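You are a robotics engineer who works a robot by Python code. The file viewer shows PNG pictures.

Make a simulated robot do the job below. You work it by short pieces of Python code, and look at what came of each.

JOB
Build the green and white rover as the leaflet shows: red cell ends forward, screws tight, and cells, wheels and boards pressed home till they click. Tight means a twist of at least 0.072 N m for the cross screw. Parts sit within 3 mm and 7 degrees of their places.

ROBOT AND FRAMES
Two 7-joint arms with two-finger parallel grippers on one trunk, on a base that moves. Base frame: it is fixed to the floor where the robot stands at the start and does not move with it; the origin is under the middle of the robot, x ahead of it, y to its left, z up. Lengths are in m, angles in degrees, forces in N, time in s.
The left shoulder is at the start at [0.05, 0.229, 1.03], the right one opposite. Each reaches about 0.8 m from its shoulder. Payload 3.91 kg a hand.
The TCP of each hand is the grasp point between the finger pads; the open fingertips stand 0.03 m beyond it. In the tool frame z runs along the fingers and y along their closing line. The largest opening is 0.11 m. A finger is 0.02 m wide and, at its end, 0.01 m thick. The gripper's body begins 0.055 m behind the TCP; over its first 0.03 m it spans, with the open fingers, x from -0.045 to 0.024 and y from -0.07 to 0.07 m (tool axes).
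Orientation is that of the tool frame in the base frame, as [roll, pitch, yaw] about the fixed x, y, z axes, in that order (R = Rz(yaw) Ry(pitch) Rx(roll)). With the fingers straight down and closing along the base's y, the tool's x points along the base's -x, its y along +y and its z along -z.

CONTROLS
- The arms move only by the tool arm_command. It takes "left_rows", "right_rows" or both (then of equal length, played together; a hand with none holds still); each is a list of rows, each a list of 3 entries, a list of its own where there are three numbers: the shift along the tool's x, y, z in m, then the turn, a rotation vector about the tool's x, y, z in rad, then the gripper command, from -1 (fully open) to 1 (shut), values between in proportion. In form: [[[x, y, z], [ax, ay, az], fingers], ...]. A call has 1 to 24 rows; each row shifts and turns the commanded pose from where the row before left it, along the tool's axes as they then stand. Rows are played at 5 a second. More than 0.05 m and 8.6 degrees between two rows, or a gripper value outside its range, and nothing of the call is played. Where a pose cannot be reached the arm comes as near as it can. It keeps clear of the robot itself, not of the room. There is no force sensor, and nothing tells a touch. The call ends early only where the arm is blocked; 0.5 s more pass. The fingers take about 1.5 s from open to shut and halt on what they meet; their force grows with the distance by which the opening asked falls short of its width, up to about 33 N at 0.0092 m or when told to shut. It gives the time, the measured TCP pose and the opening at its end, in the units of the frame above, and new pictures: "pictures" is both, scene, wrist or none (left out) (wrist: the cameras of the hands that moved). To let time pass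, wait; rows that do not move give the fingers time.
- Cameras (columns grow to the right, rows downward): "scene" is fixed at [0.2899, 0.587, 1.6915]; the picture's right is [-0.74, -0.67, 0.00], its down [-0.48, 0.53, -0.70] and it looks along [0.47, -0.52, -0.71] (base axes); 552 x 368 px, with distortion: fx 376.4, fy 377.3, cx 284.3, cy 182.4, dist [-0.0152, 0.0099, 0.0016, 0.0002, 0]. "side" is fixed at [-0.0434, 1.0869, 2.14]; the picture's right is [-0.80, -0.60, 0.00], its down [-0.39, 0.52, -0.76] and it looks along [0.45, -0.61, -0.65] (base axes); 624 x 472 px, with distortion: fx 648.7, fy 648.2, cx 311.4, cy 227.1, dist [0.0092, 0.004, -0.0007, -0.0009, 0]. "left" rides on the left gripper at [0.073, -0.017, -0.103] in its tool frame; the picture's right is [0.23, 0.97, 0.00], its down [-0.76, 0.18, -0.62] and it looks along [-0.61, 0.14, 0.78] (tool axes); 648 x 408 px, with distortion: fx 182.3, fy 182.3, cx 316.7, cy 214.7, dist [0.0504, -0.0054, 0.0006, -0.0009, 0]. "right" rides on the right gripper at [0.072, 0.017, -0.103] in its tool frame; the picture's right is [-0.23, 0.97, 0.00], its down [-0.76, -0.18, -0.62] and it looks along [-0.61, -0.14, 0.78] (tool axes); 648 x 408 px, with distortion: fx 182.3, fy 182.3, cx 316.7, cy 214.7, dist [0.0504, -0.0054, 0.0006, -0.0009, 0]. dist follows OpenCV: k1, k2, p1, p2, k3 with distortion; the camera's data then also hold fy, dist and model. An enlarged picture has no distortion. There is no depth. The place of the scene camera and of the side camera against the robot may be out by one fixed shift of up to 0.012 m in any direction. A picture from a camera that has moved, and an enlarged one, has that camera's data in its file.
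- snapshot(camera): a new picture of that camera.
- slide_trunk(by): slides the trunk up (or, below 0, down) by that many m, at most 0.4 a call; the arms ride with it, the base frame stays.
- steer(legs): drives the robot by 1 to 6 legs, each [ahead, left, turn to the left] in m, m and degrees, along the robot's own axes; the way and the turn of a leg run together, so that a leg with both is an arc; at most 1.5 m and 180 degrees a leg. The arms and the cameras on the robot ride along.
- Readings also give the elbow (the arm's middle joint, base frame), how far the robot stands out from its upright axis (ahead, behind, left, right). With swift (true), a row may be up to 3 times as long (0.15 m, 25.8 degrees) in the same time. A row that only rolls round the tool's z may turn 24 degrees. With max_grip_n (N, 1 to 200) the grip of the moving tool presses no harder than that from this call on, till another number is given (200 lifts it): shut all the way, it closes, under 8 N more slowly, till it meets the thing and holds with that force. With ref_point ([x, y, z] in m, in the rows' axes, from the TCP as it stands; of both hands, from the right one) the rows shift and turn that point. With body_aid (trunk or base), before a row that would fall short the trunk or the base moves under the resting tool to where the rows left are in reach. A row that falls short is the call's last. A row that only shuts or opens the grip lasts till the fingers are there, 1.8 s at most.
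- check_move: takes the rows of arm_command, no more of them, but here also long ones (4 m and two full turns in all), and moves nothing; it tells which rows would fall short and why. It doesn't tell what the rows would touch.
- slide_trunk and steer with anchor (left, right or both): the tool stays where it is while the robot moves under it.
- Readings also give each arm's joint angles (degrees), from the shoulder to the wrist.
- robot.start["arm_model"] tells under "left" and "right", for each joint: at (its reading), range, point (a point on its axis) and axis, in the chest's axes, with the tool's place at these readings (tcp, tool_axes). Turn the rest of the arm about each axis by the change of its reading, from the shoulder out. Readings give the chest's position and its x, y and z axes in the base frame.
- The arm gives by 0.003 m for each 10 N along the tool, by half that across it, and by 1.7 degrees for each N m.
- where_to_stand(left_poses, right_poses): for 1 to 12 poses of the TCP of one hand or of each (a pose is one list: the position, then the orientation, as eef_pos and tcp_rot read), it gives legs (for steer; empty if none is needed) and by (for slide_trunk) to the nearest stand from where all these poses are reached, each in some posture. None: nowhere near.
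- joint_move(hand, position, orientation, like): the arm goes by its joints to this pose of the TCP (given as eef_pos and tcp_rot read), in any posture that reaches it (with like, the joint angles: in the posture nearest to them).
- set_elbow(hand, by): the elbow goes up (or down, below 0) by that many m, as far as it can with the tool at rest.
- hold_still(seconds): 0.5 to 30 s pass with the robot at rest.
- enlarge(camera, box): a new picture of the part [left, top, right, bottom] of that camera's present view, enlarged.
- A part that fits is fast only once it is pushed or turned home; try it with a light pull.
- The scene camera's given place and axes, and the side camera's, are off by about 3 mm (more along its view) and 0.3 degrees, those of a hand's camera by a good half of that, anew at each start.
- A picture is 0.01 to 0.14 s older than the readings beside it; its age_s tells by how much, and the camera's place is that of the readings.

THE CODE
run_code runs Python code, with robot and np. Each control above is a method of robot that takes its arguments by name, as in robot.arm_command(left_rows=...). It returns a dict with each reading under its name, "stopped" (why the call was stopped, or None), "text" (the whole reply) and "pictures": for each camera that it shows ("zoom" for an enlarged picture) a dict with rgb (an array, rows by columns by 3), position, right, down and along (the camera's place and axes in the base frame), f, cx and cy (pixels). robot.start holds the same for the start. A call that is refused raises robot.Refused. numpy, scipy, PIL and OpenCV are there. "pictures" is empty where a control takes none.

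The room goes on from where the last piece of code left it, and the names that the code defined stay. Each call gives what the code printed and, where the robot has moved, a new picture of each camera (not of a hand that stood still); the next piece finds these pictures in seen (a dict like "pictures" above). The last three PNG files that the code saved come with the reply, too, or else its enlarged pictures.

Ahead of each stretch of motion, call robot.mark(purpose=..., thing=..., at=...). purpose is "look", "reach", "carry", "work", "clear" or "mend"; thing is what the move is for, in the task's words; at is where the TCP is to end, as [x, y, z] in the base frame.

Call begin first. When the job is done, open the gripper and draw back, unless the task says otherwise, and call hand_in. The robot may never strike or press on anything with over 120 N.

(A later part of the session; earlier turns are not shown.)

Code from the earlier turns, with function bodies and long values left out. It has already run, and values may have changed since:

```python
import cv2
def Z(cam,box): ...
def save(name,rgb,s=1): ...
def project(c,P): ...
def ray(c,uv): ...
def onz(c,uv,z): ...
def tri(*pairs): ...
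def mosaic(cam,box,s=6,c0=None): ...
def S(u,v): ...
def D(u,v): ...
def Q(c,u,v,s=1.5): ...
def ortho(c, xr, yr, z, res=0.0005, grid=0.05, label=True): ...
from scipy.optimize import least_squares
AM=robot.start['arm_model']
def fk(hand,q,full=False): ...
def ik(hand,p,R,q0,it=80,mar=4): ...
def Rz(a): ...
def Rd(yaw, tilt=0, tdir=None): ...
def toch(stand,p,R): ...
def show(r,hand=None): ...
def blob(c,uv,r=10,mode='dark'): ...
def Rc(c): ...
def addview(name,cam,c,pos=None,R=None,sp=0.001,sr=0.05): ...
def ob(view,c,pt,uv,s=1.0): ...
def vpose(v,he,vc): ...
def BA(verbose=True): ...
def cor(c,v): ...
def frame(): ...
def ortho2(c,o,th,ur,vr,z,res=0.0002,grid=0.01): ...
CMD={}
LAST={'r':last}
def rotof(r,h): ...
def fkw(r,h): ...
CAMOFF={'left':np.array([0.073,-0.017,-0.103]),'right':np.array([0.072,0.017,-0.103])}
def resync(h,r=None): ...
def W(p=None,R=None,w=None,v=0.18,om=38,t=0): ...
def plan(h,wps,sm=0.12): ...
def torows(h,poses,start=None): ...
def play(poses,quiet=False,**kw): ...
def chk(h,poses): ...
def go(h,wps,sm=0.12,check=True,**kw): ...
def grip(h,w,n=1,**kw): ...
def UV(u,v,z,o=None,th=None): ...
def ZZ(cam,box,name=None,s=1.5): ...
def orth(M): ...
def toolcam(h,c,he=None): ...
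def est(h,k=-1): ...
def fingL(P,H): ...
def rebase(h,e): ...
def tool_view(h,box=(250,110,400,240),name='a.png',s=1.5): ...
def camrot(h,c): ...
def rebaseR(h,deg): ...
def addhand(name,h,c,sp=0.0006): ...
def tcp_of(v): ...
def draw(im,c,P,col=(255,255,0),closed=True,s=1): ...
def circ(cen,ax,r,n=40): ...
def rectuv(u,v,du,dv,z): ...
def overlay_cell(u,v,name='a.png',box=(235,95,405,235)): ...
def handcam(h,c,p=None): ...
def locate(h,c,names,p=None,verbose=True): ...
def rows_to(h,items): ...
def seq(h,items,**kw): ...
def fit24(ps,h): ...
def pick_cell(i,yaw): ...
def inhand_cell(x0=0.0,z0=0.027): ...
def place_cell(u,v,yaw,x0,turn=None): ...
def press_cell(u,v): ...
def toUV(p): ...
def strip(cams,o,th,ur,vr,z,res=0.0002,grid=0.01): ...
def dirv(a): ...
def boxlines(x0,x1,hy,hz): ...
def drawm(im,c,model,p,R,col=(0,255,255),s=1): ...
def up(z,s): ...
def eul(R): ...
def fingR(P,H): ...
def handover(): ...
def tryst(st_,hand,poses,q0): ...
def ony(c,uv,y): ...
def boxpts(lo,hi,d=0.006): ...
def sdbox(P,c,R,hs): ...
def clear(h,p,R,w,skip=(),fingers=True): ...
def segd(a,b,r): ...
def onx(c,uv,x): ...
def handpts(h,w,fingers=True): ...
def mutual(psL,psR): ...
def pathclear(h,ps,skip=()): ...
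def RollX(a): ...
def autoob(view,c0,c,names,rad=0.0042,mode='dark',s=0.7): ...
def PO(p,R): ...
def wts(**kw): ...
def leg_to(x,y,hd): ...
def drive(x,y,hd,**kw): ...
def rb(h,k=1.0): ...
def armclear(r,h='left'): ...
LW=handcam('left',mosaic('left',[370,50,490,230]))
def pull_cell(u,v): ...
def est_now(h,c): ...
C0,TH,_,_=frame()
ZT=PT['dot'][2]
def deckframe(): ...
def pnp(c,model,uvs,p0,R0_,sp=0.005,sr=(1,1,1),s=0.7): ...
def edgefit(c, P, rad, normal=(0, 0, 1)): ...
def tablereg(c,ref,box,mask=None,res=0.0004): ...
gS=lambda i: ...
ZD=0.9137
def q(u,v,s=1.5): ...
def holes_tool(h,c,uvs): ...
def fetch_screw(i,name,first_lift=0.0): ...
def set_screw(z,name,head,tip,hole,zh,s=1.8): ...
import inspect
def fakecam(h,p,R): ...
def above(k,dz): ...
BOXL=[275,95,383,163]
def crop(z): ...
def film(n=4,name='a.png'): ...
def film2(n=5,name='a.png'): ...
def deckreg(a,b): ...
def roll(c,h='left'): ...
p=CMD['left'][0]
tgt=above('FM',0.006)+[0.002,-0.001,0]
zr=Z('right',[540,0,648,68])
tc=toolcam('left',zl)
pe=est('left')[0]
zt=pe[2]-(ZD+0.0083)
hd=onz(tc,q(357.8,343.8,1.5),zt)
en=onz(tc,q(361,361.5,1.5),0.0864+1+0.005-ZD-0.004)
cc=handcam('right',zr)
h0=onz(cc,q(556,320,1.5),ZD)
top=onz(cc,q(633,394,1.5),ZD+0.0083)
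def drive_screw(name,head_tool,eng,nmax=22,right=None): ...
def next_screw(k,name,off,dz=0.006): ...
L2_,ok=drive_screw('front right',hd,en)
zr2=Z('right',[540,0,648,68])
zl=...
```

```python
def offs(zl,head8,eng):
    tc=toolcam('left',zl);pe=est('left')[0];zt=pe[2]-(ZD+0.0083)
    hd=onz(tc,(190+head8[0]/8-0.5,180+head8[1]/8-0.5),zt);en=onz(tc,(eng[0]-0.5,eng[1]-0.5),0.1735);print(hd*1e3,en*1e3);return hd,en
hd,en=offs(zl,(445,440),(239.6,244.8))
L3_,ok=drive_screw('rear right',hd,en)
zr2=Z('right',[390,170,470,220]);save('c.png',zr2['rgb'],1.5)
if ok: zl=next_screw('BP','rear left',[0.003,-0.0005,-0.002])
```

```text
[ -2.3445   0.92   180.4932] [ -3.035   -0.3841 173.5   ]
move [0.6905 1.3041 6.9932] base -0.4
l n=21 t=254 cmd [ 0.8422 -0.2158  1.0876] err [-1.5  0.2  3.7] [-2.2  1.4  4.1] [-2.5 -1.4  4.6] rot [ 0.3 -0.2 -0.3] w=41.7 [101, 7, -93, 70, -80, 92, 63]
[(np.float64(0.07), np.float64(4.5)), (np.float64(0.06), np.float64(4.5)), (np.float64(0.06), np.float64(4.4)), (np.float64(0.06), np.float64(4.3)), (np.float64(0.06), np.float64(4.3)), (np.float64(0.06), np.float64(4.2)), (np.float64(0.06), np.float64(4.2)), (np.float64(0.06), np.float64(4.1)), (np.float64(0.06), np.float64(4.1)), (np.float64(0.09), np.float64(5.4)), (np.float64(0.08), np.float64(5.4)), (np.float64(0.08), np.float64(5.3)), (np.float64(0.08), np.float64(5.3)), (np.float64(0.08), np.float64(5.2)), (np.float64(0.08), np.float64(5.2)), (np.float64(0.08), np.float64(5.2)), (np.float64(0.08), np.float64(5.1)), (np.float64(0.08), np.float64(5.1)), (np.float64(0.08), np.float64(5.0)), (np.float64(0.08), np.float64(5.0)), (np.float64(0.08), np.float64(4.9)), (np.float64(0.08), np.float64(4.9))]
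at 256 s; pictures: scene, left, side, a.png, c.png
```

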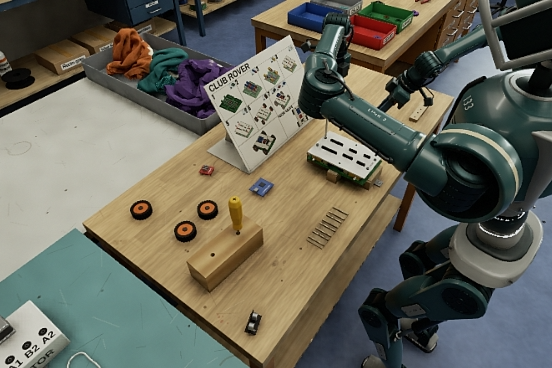

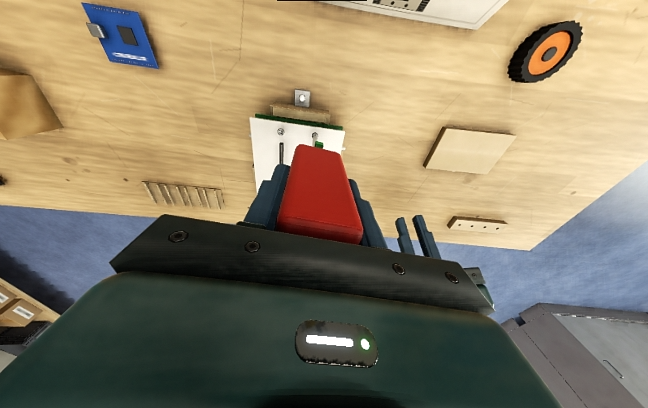

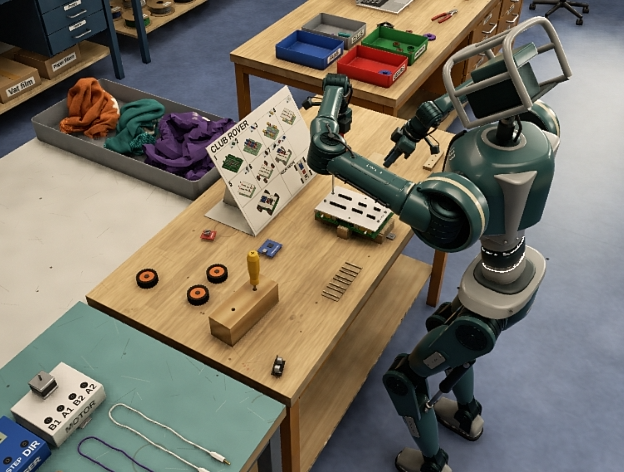

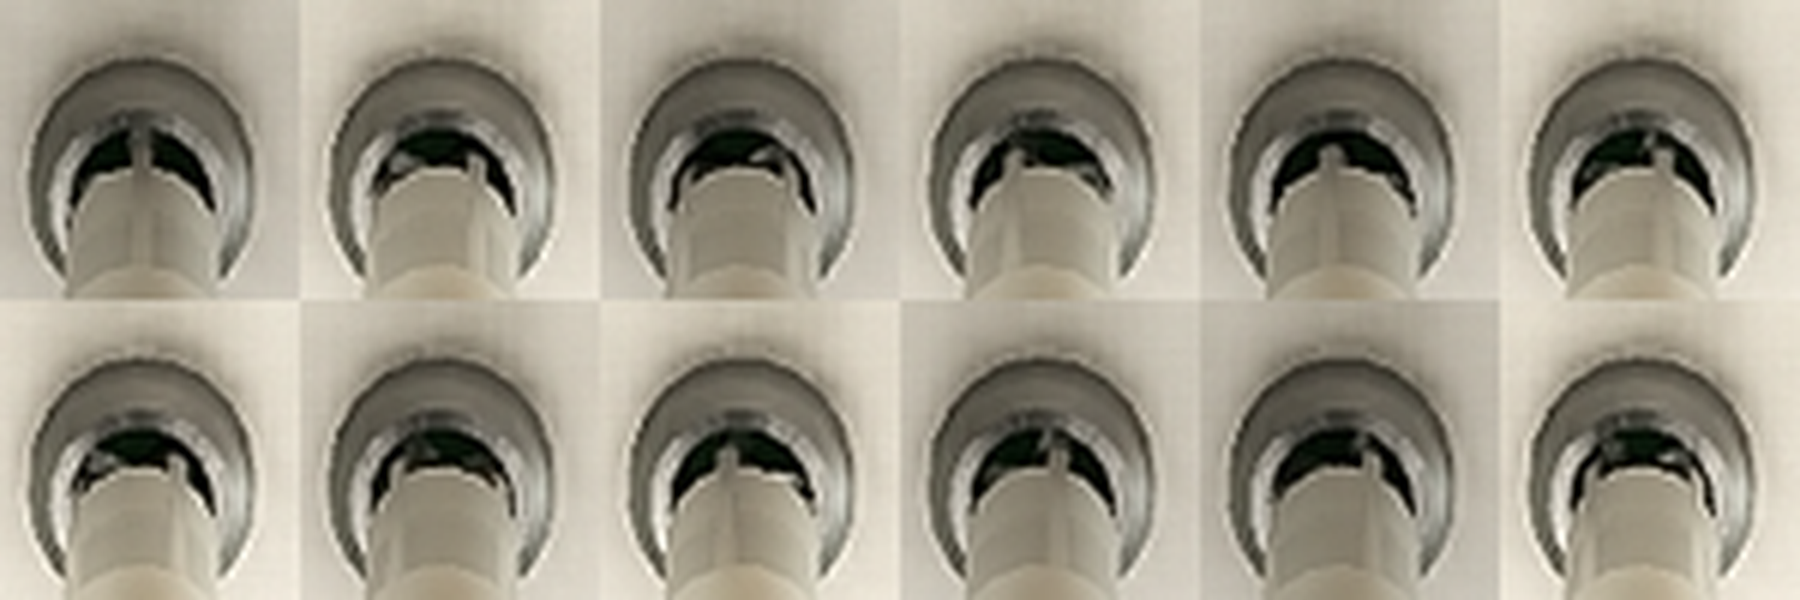

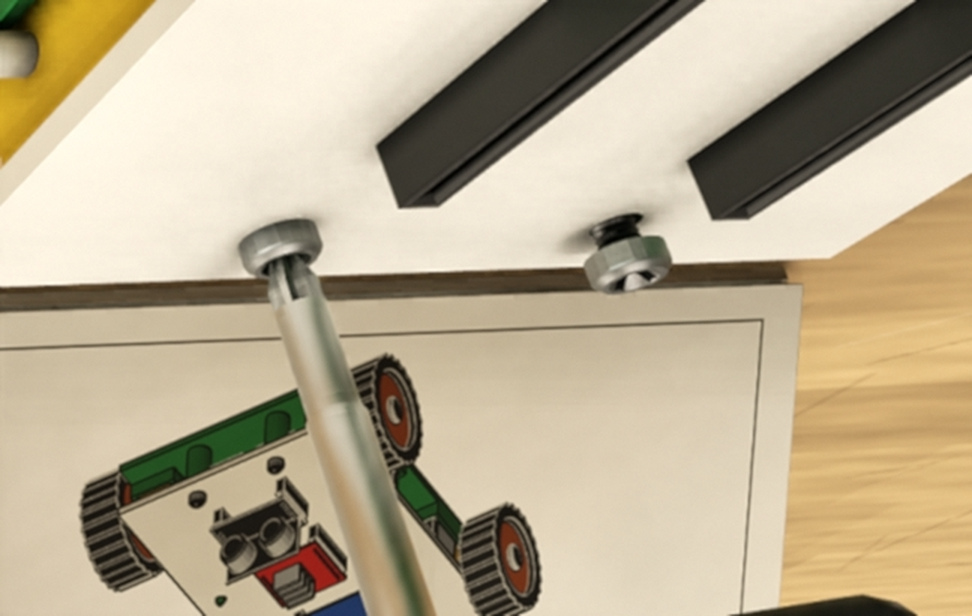

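```python
import time
def watch(base,nmax=80,thr=0.25):
    L=[];n=0;R=CMD['left'][1]
    for i in range(nmax):
        x=Z('left',BOXL);w=float(roll(x)[2]-base);e=float((x['position']-R@CAMOFF['left']-CMD['left'][0])[2]*1e3)
        L.append((x,round(w,2),round(e,1)));n=n+1 if w>thr else 0
        if n>=2: break
    print([l[1:] for l in L])
    ims=[l[0]['rgb'][212:262,216:266] for l in L][-12:];ims+=[ims[0]*0]*(12-len(ims))
    return L,n>=2,np.vstack([np.hstack(ims[:6]),np.hstack(ims[6:])])
L3b,ok,im=watch(-0.4,50)
if ok: zl=next_screw('BP','rear left',[0.003,-0.0005,-0.002])
save('a.png',im,6)
zr2=Z('right',[390,170,470,220]);save('c.png',zr2['rgb'],1.5)
```

```text
[(0.1, 3.5), (0.14, 3.4), (0.32, 3.4), (0.55, 4.2)]
l n=7 t=260 cmd [ 0.8373 -0.1668  1.1044] err [-0.8  1.2 -2. ] [-1.8  0.3 -1.6] [-0.9  0.5 -2.7] rot [ 0.1 -0.2 -0.3] w=41.7 [102, 16, -92, 78, -79, 93, 62]
at 260 s; pictures: scene, left, side, b.png, a.png, c.png
```

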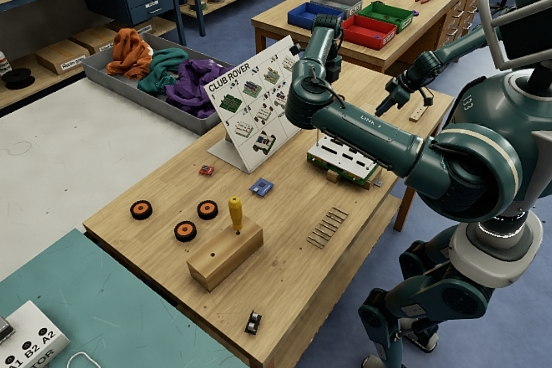

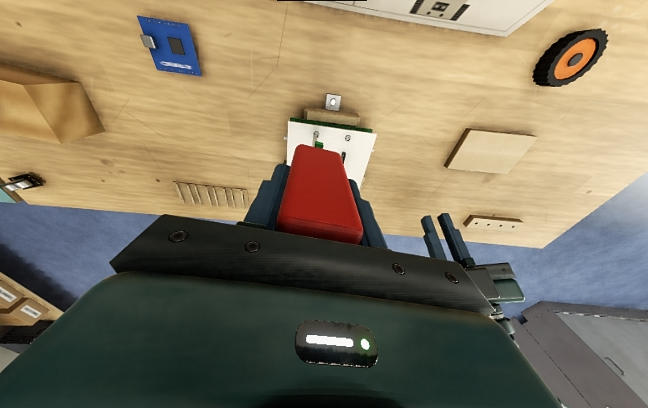

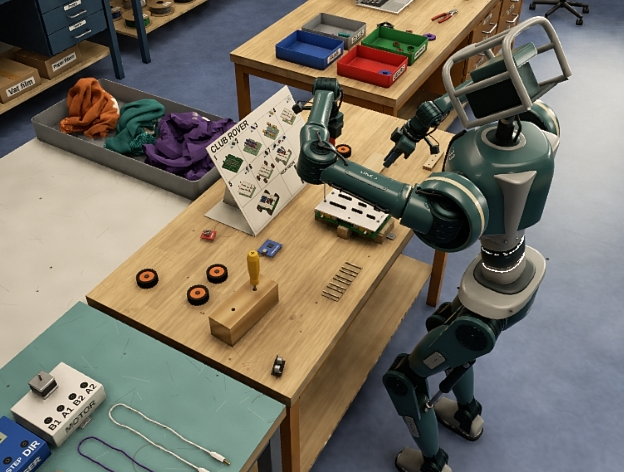

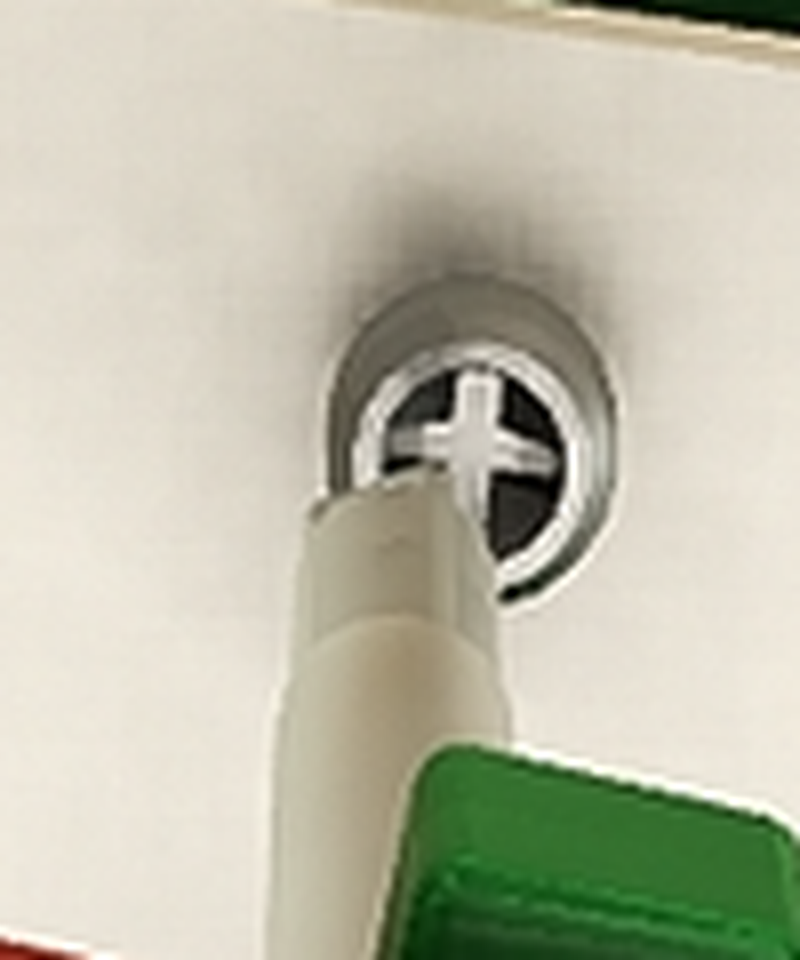

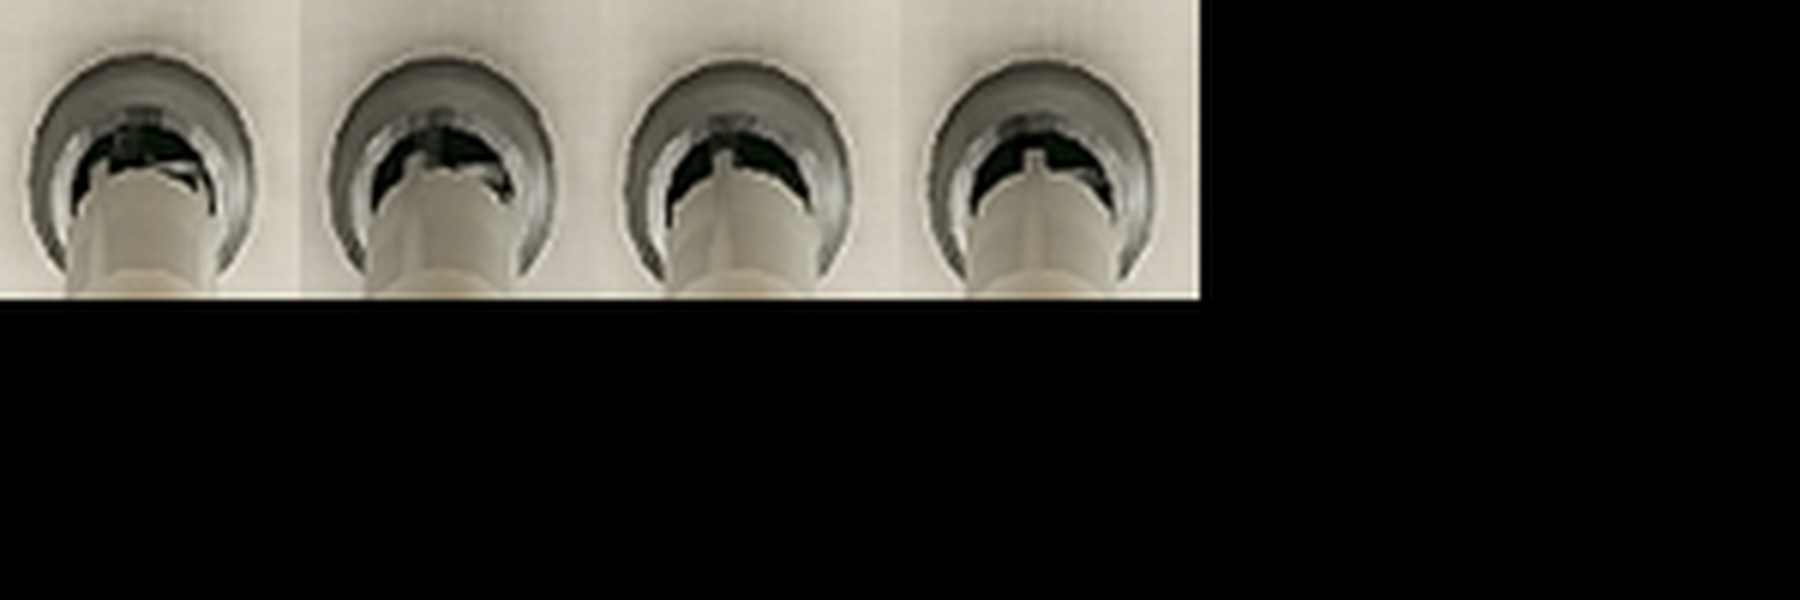

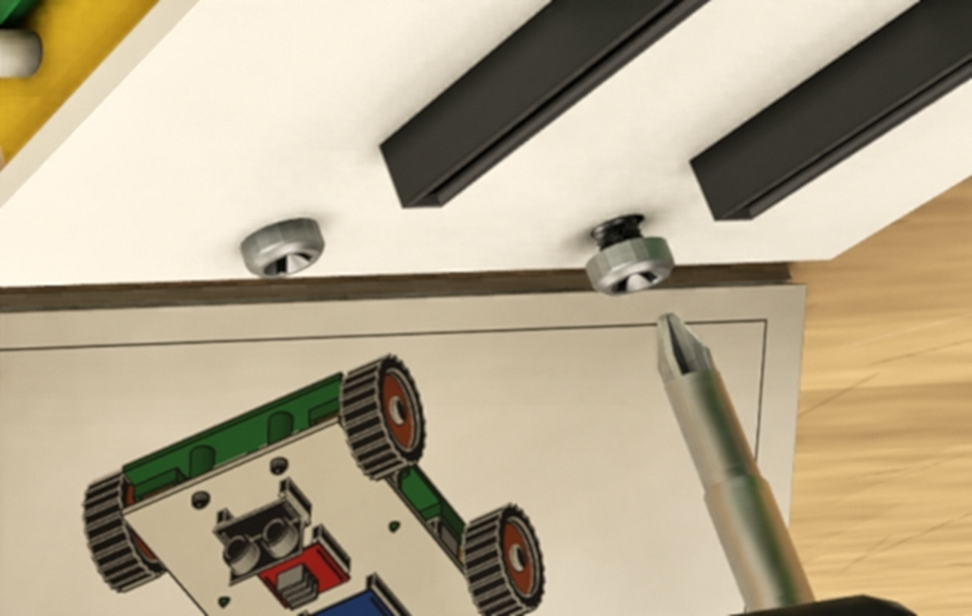

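```python
hd,en=offs(zl,(468,470),(239.3,245.5))
L4_,ok=drive_screw('rear left',hd,en,nmax=80)
if ok:
    p=CMD['left'][0]
    robot.mark(purpose='carry',thing='screwdriver back to its block',at=[0.768,0.3245,1.125])
    r=go('left',[W([p[0],p[1],1.125],v=0.08),W([0.84,0.0,1.135],v=0.2)],sm=0.08,check=False)
zr2=Z('right',[390,170,470,220]);save('c.png',zr2['rgb'],1.5)
```

```text
[ -2.9842   1.7913 180.3212] [ -3.2071  -0.4181 173.5   ]
move [0.2229 2.2094 6.8212] base -0.33
l n=21 t=265 cmd [ 0.8376 -0.169   1.0878] err [-2.7  1.3  5.2] [-1.4  0.9  3.9] [-2. -1.  6.] rot [ 0.6 -0.3 -0.3] w=41.7 [101, 16, -93, 78, -80, 93, 62]
[(np.float64(-0.05), np.float64(5.9)), (np.float64(-0.05), np.float64(5.9)), (np.float64(-0.05), np.float64(5.8)), (np.float64(-0.06), np.float64(5.7)), (np.float64(-0.06), np.float64(5.7)), (np.float64(-0.06), np.float64(5.6)), (np.float64(-0.05), np.float64(5.5)), (np.float64(-0.05), np.float64(5.5)), (np.float64(-0.03), np.float64(3.0)), (np.float64(-0.03), np.float64(3.0)), (np.float64(-0.03), np.float64(2.9)), (np.float64(-0.04), np.float64(2.8)), (np.float64(-0.04), np.float64(2.8)), (np.float64(-0.04), np.float64(2.7)), (np.float64(-0.04), np.float64(2.7)), (np.float64(-0.04), np.float64(2.7)), (np.float64(-0.04), np.float64(2.6)), (np.float64(-0.04), np.float64(2.6)), (np.float64(-0.04), np.float64(2.5)), (np.float64(-0.04), np.float64(2.5)), (np.float64(-0.02), np.float64(2.5)), (np.float64(-0.02), np.float64(2.5)), (np.float64(-0.12), np.float64(3.3)), (np.float64(-0.11), np.float64(3.4)), (np.float64(-0.06), np.float64(3.3)), (np.float64(-0.01), np.float64(3.3)), (np.float64(0.19), np.float64(2.3)), (np.float64(0.26), np.float64(2.3)), (np.float64(0.39), np.float64(2.8))]
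l n=8 t=268 cmd [0.84  0.    1.135] err [-0.8 -0.1 -2. ] [-0.3  0.5 -2.9] [-1.6 -1.7 -3. ] rot [ 0.1 -0.2 -0.3] w=41.7 [106, 40, -92, 87, -79, 98, 48]
at 268 s; pictures: scene, left, side, a.png, c.png
```

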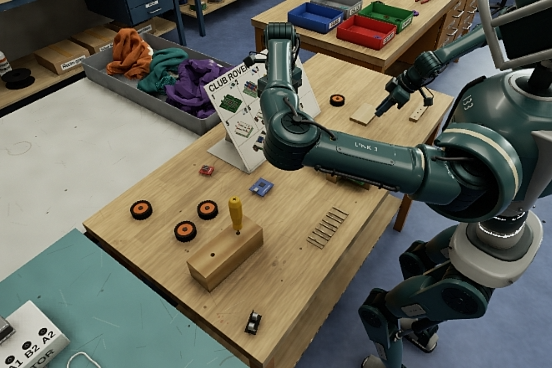

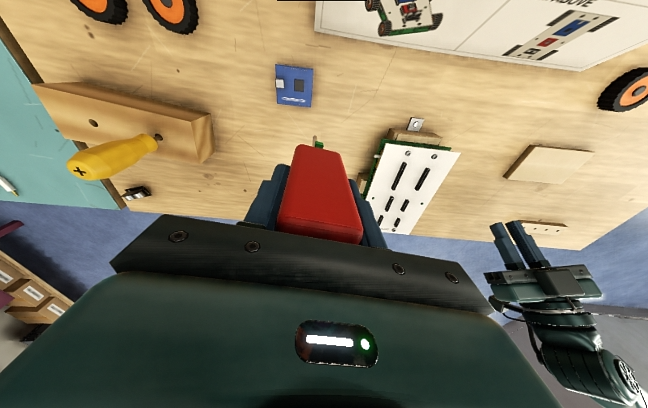

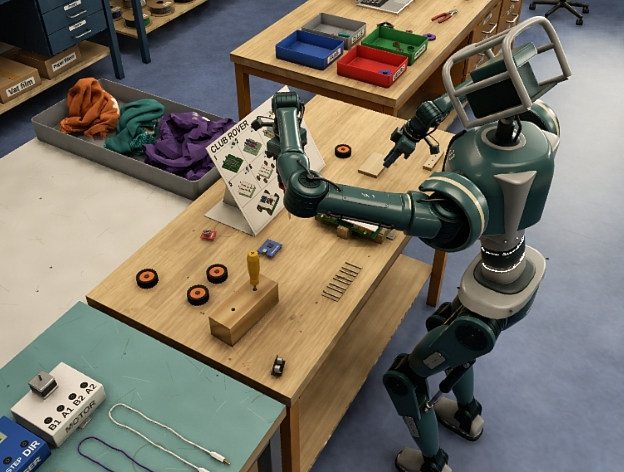

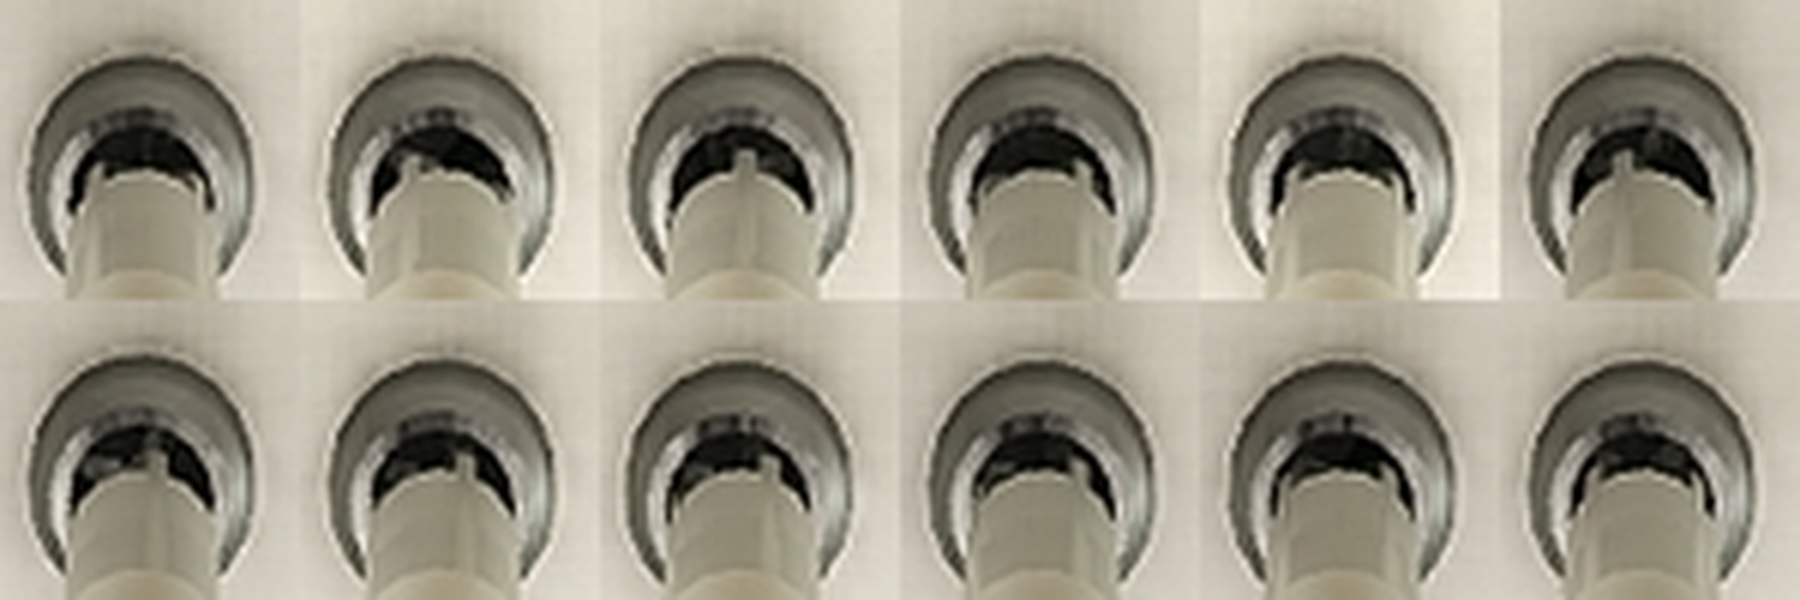

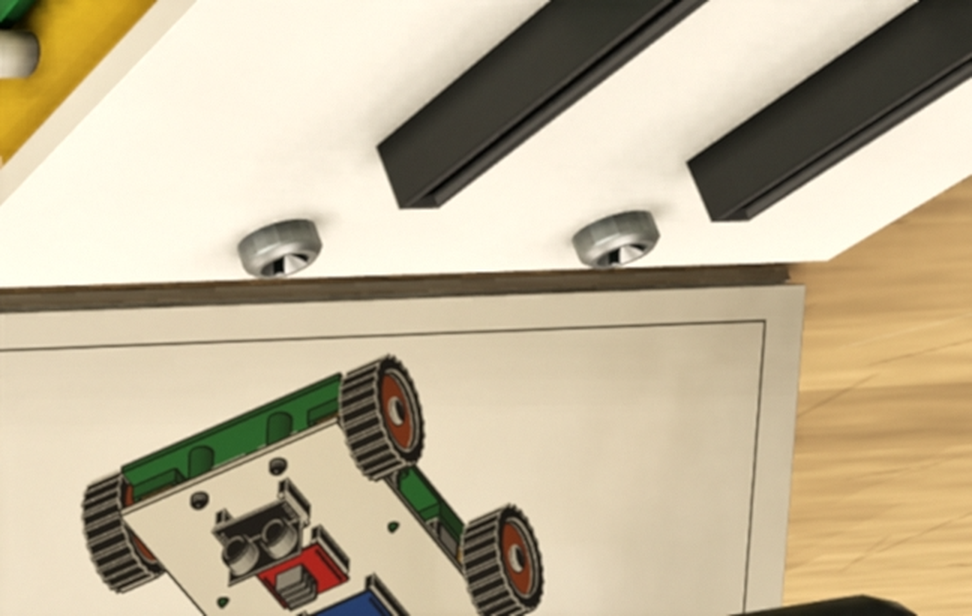

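```python
for h in AM:
    print(h,np.array(AM[h]['range']).tolist())
r=LAST['r'];p,R,pts,ax=fk('left',r['left_joint angles'],True);A=np.array(r['chest axes']).T;P=pts@A.T+r['chest position']
print(P.round(3),np.linalg.norm(P[3]-P[1]),np.linalg.norm(P[5]-P[3]),np.linalg.norm(p-pts[5]))
print(r['chest position'],r['robot x, y, heading'])
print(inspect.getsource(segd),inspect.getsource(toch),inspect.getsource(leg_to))
LC=handcam('left',Z('left',[240,52,348,120]));save('a.png',LC['rgb'],1.5)
LC2=handcam('left',Z('left',[80,160,188,228]));save('b.png',LC2['rgb'],1.5)
LC3=handcam('left',Z('left',[40,0,220,100]));save('c.png',LC3['rgb'],1.5)
LC4=handcam('left',Z('left',[540,50,648,118]))
```

```text
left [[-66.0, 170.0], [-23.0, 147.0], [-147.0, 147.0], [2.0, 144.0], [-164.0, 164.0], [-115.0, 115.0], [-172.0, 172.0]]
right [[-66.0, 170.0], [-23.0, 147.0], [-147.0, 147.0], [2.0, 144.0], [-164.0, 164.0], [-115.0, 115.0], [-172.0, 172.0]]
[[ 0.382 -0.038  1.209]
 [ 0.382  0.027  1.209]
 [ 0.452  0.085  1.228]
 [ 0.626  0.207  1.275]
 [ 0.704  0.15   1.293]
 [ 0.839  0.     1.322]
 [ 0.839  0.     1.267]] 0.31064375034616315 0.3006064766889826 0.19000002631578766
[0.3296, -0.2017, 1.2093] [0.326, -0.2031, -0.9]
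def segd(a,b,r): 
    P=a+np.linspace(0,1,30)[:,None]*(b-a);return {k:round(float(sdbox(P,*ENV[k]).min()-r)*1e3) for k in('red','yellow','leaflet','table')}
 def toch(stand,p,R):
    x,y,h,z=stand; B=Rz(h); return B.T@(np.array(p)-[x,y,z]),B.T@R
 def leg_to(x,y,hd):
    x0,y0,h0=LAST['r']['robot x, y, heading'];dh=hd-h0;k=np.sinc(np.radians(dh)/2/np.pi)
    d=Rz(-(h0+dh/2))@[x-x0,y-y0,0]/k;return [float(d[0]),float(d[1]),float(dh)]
at 268 s; pictures: a.png, b.png, c.png
```

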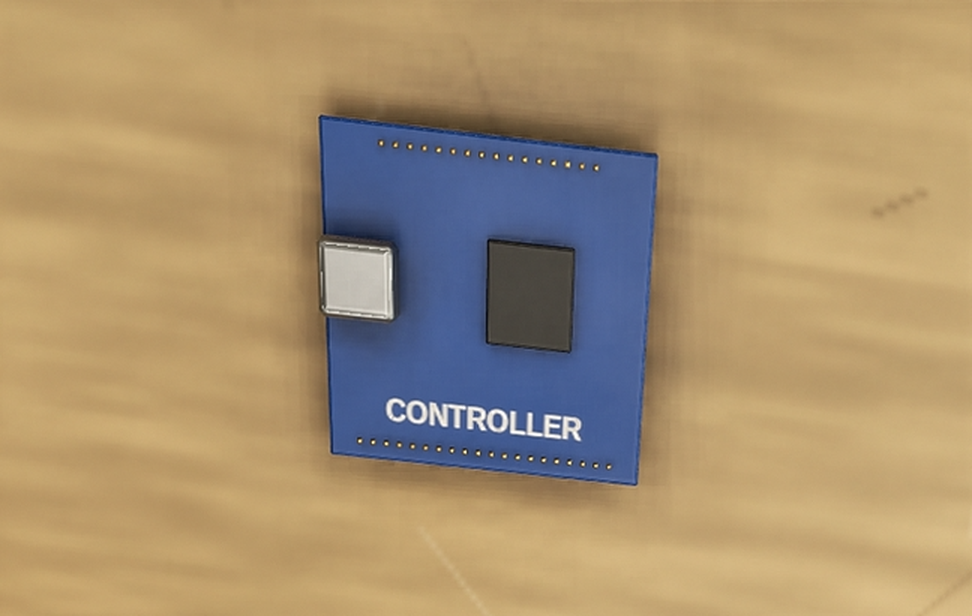

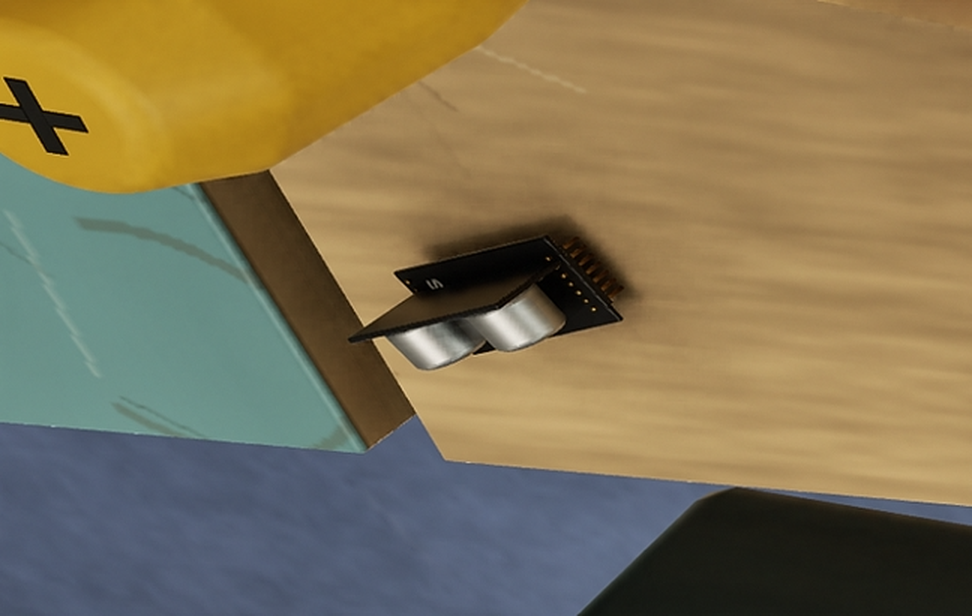

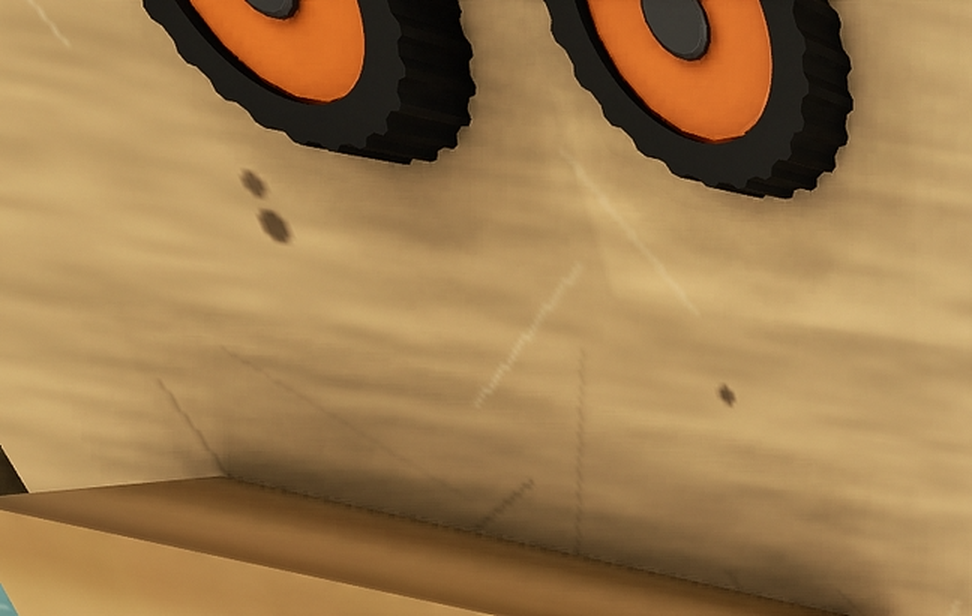

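```python
RW4=handcam('right',Z('right',[200,178,272,223]));save('a.png',RW4['rgb'],1.5)
save('b.png',LC4['rgb'],1.5);save('c.png',LW['rgb'],1.0);print(LW['rgb'].shape,LW['position'])
```

```text
(1080, 720, 3) [1.019  0.1712 1.047 ]
at 268 s; pictures: a.png, b.png, c.png
```

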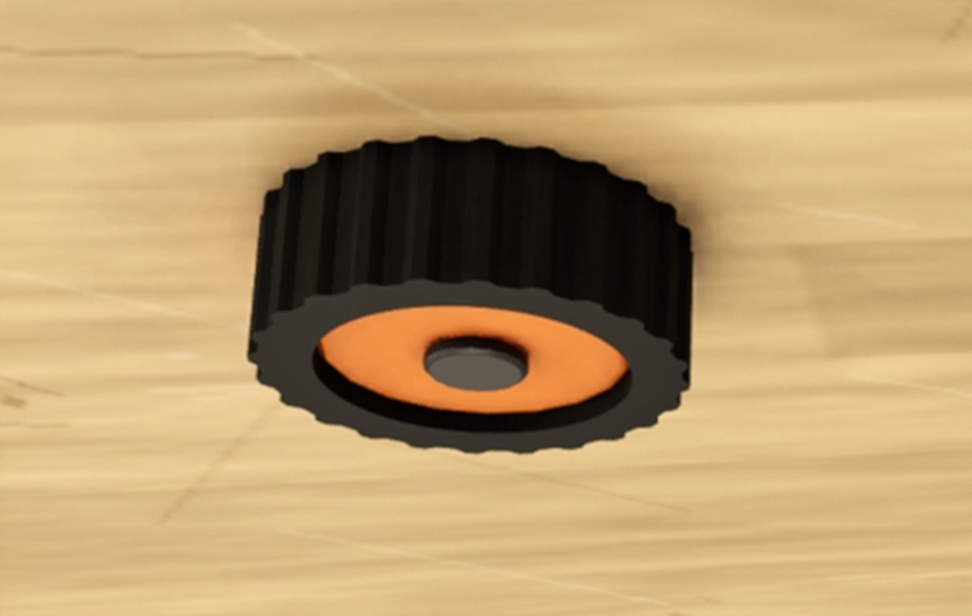

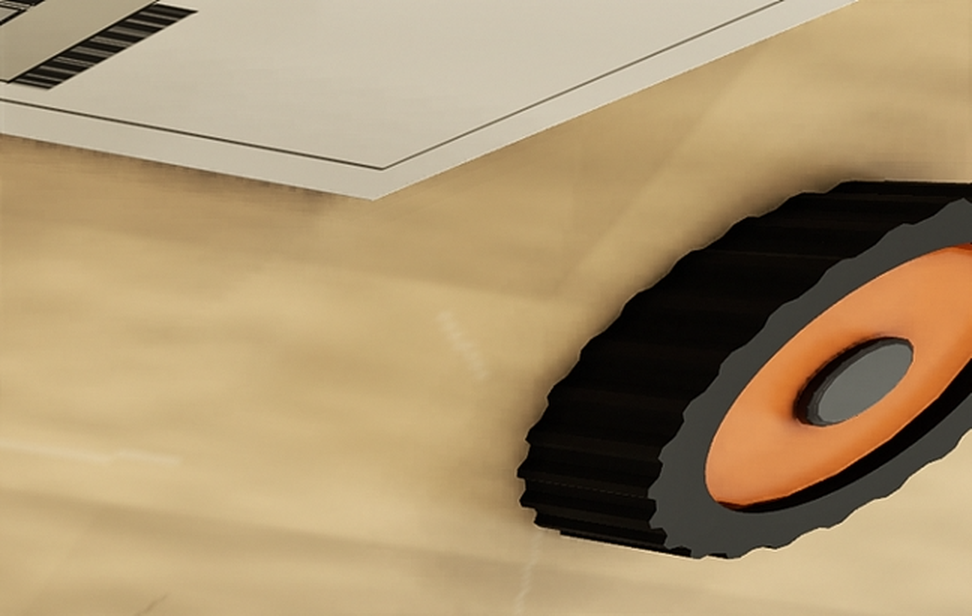

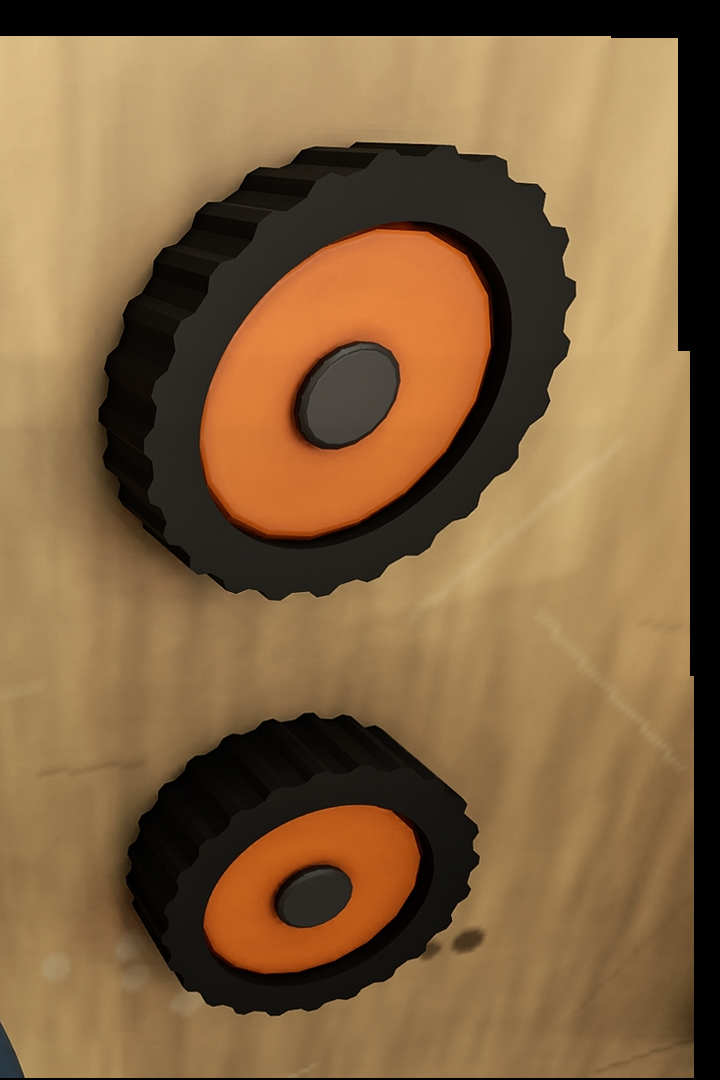

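```python
def darkhull(c,P,thr=None):
    g=c['rgb'].astype(np.float32);m=((g.max(2)<85)|((g[...,0]>1.7*g[...,1]))).astype(np.uint8)
    m=cv2.morphologyEx(m,cv2.MORPH_CLOSE,np.ones((5,5),np.uint8))
    cs_,_=cv2.findContours(m,cv2.RETR_EXTERNAL,cv2.CHAIN_APPROX_NONE);uv=tuple(project(c,P)[0].astype(float))
    k=max(cs_,key=lambda k:cv2.pointPolygonTest(k,uv,True));return cv2.convexHull(k)[:,0].astype(float)
ANG=np.radians(np.arange(0,360,5));DIRS=np.c_[np.cos(ANG),np.sin(ANG)]
def cyl(P,b,r,H): 
    a=np.radians(np.arange(0,360,4));b=np.array(b,float);e1=np.cross(b,[0.3,0.5,0.81]);e1/=np.linalg.norm(e1);e2=np.cross(b,e1)
    ring=r*(np.outer(np.cos(a),e1)+np.outer(np.sin(a),e2));return np.r_[P+ring,P+ring-b*H]
def supres(c,hull,pts):
    s=hull@DIRS.T;i=s.argmax(0);hh,ww=c['rgb'].shape[:2];ok=(hull[i,0]>2)&(hull[i,0]<ww-3)&(hull[i,1]>2)&(hull[i,1]<hh-3)
    return ((project(c,pts)@DIRS.T).max(0)-s.max(0)-0.5)[ok]
def fitwheel(views,P0,free=(1,1,0,1,1),x0=None):
    hs=[darkhull(c,[P0[0],P0[1],ZT+0.012]) for c in views];x0=np.array([P0[0],P0[1],ZT,0.031,0.022]) if x0 is None else x0;fr=np.array(free,bool)
    def f(y):
        x=x0.copy();x[fr]=y;return np.concatenate([supres(c,h,cyl(x[:3],[0,0,-1],x[3],x[4])) for c,h in zip(views,hs)])
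    s=least_squares(f,x0[fr],x_scale=1e-3,loss='soft_l1');x=x0.copy();x[fr]=s.x;return x,np.std(s.fun)
for v in([RW4],[LC4],[RW4,LC4]): print(fitwheel(v,[0.98,-0.485]))
print(fitwheel([LW],[0.915,0.22]),fitwheel([LW],[0.90,0.31]))
print(fitwheel([LC3],[0.915,0.22]),fitwheel([LC3],[0.90,0.31]))
```

```text
(array([ 0.9825, -0.488 ,  0.8491,  0.0288,  0.0218]), np.float64(0.3547800312232981))
(array([ 0.9873, -0.5095,  0.8491,  0.0073,  0.0048]), np.float64(1.7120444824932572))
(array([ 0.9868, -0.5086,  0.8491,  0.0079,  0.0058]), np.float64(70.3116516747576))
(array([0.9273, 0.2166, 0.8491, 0.0293, 0.0212]), np.float64(3.00774848285971)) (array([0.9136, 0.3072, 0.8491, 0.0299, 0.0209]), np.float64(3.2556083322791087))
(array([0.9266, 0.2152, 0.8491, 0.0289, 0.0221]), np.float64(0.4000187633835601)) (array([0.9119, 0.3047, 0.8491, 0.0282, 0.0226]), np.float64(2.009008578486965))
at 268 s; pictures: none, as the robot has not moved
```

```python
WP={'W4':np.array([0.9825,-0.488,ZT]),'W2':np.array([0.9268,0.2155,ZT]),'W1':np.array([0.913,0.306,ZT]),'W3':np.array([1.066,0.34,ZT])}
RWH,HWH=0.029,0.022
def wgrip(al,typ):
    s=1 if typ=='A' else -1;a=np.radians(al);b=np.array([s*np.sin(a),0,np.cos(a)])
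    far=0.03*np.cos(a)+0.01*np.sin(a)+0.003
    thr=np.array([s*0.004,0,0.03]) if al<40 else np.array([s*0.009,0,0.027])
    return thr+b*(far-thr@b),b
def wpick(P,psi,al,typ):
    R=Rd(psi,al,psi) if typ=='A' else Rd(psi+180,al,psi);c,b=wgrip(al,typ);assert abs((R@b)[2]+1)<1e-6
    return P-R@c,R
ZS=0.8985
def wmountR(sv,al,typ):
    inw=TH-90*sv   # heading of the push
    return Rd(inw+180,90-al,inw) if typ=='A' else Rd(inw,90-al,inw)
def wmount(su,sv,al,typ,v=0.068,c=None):
    R=wmountR(sv,al,typ);c0,b=wgrip(al,typ);c=c0 if c is None else c
    return UV(su*0.0716,sv*v,ZS)-R@c,R
st0=(0.3296,-0.2017,-0.9,1.2093)
r=LAST['r'];qL=r['left_joint angles'];qR=r['right_joint angles']
def show(h,st_,poses,q0,w=0.075):
    for (p,R),t in zip(poses,tryst(st_,h,poses,q0)): print(p.round(3),t,{k:v for k,v in clear(h,p,R,w).items() if v<70})
print('R');show('right',st0,[wpick(WP['W4'],-5,30,'A'),wmount(1,-1,30,'A',0.105),wmount(1,-1,30,'A')],qR)
print('L B');show('left',st0,[wpick(WP['W2'],60,55,'B'),wpick(WP['W2'],55,50,'B'),(np.array([0.75,-0.1,1.02]),Rd(170)),wmount(-1,-1,55,'B',0.1),wmount(-1,-1,50,'B',0.1),wmount(-1,-1,50,'B')],qL)
print('L A');show('left',st0,[wpick(WP['W1'],90,30,'A'),wpick(WP['W1'],75,30,'A'),wpick(WP['W2'],70,30,'A'),wmount(1,1,30,'A',0.105),wmount(1,1,30,'A'),wmount(-1,1,30,'A',0.105),wmount(-1,1,30,'A')],[106, 60, -92, 87, -79, 98, -40])
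st1=(0.298,-0.02,-45,1.2093)
print('S1');show('left',st1,[wpick(WP['W3'],30,30,'A'),wpick(WP['W3'],50,30,'A'),wpick(WP['W1'],90,30,'A'),wmount(1,1,30,'A',0.105),wmount(1,1,30,'A'),wmount(-1,1,30,'A',0.105),wmount(-1,1,30,'A')],[106, 60, -92, 87, -79, 98, -40])
```

```text
R
[ 0.971 -0.487  0.883] ([79, 37, -102, 68, -115, 47, -131], np.float64(0.0), np.float64(0.0), [0.63, -0.61, 1.16]) {'leaflet': 42, 'table': 3}
[ 0.834 -0.33   0.91 ] ([57, 40, -73, 71, -49, 64, -90], np.float64(0.0), np.float64(0.0), [0.59, -0.62, 1.08]) {'table': 37, 'rover': 42}
[ 0.83  -0.293  0.91 ] ([56, 36, -71, 73, -54, 61, -85], np.float64(0.0), np.float64(0.0), [0.59, -0.6, 1.07]) {'table': 37, 'rover': 5}
L B
[0.918 0.201 0.878] ([78, 40, -114, 74, -147, 78, 121], np.float64(0.0), np.float64(0.0), [0.63, 0.21, 1.15]) {'block': 37, 'table': 3}
[0.918 0.203 0.879] ([77, 44, -110, 78, -147, 73, 115], np.float64(0.0), np.float64(0.0), [0.62, 0.22, 1.15]) {'yellow': 68, 'block': 29, 'table': 3}
[ 0.75 -0.1   1.02] ([98, 34, -100, 109, -85, 83, 64], np.float64(0.0), np.float64(0.0), [0.65, 0.18, 1.24]) {}
[ 0.69  -0.335  0.915] ([75, -19, -102, 47, -99, 111, -3], np.float64(100.4), np.float64(11.0), [0.66, -0.1, 1.13]) {'table': 36, 'rover': 37}
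[ 0.69  -0.337  0.913] ([75, -19, -107, 42, -96, 111, -5], np.float64(130.9), np.float64(14.3), [0.66, -0.1, 1.13]) {'table': 35, 'rover': 37}
[ 0.687 -0.305  0.913] ([77, -19, -108, 51, -92, 111, -1], np.float64(74.6), np.float64(8.8), [0.66, -0.1, 1.14]) {'table': 35, 'rover': 5}
L A
[0.913 0.294 0.883] ([77, 40, -102, 44, -114, 75, -75], np.float64(0.0), np.float64(0.0), [0.63, 0.2, 1.15]) {'red': 67, 'block': 54, 'table': 3}
[0.91  0.295 0.883] ([77, 47, -100, 56, -119, 70, -83], np.float64(0.0), np.float64(0.0), [0.61, 0.24, 1.16]) {'red': 61, 'yellow': 50, 'block': 41, 'table': 3}
[0.923 0.205 0.883] ([79, 41, -102, 64, -120, 74, -75], np.float64(0.0), np.float64(0.0), [0.63, 0.21, 1.16]) {'leaflet': 67, 'block': 52, 'table': 3}
[ 0.803 -0.054  0.91 ] ([47, 54, -67, 90, -54, 48, -80], np.float64(0.0), np.float64(0.0), [0.54, 0.26, 1.08]) {'yellow': 49, 'block': 64, 'table': 37, 'rover': 42}
[ 0.807 -0.091  0.91 ] ([47, 49, -67, 91, -60, 46, -74], np.float64(0.0), np.float64(0.0), [0.55, 0.25, 1.07]) {'table': 37, 'rover': 5}
[ 0.661 -0.069  0.91 ] ([30, 69, -65, 120, -63, 31, -73], np.float64(0.0), np.float64(0.0), [0.46, 0.31, 1.1]) {'table': 37, 'rover': 42}
[ 0.665 -0.106  0.91 ] ([33, 63, -67, 121, -76, 30, -60], np.float64(0.0), np.float64(0.0), [0.48, 0.29, 1.08]) {'table': 37, 'rover': 5}
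S1
[1.056 0.334 0.883] ([54, 92, -91, 65, -103, 39, -116], np.float64(0.0), np.float64(0.0), [0.72, 0.32, 1.2]) {'table': 3}
[1.059 0.331 0.883] ([47, 87, -79, 60, -109, 53, -97], np.float64(0.0), np.float64(0.0), [0.73, 0.3, 1.19]) {'table': 3}
[0.913 0.294 0.883] ([33, 97, -71, 91, -108, 73, -41], np.float64(0.0), np.float64(0.0), [0.71, 0.33, 1.23]) {'red': 67, 'block': 54, 'table': 3}
[ 0.803 -0.054  0.91 ] ([67, 93, -112, 117, 33, 11, -150], np.float64(0.0), np.float64(0.0), [0.71, 0.33, 1.2]) {'yellow': 49, 'block': 64, 'table': 37, 'rover': 42}
[ 0.807 -0.091  0.91 ] ([21, 87, -62, 115, 28, 5, -143], np.float64(0.0), np.float64(0.0), [0.73, 0.31, 1.18]) {'table': 37, 'rover': 5}
[ 0.661 -0.069  0.91 ] ([-25, 90, -36, 139, 121, 24, -168], np.float64(2.2), np.float64(81.0), [0.72, 0.32, 1.19]) {'table': 37, 'rover': 42}
[ 0.665 -0.106  0.91 ] ([104, 80, -143, 136, 117, 21, -168], np.float64(121.9), np.float64(60.6), [0.76, 0.27, 1.21]) {'table': 37, 'rover': 5}
at 268 s; pictures: none, as the robot has not moved
```

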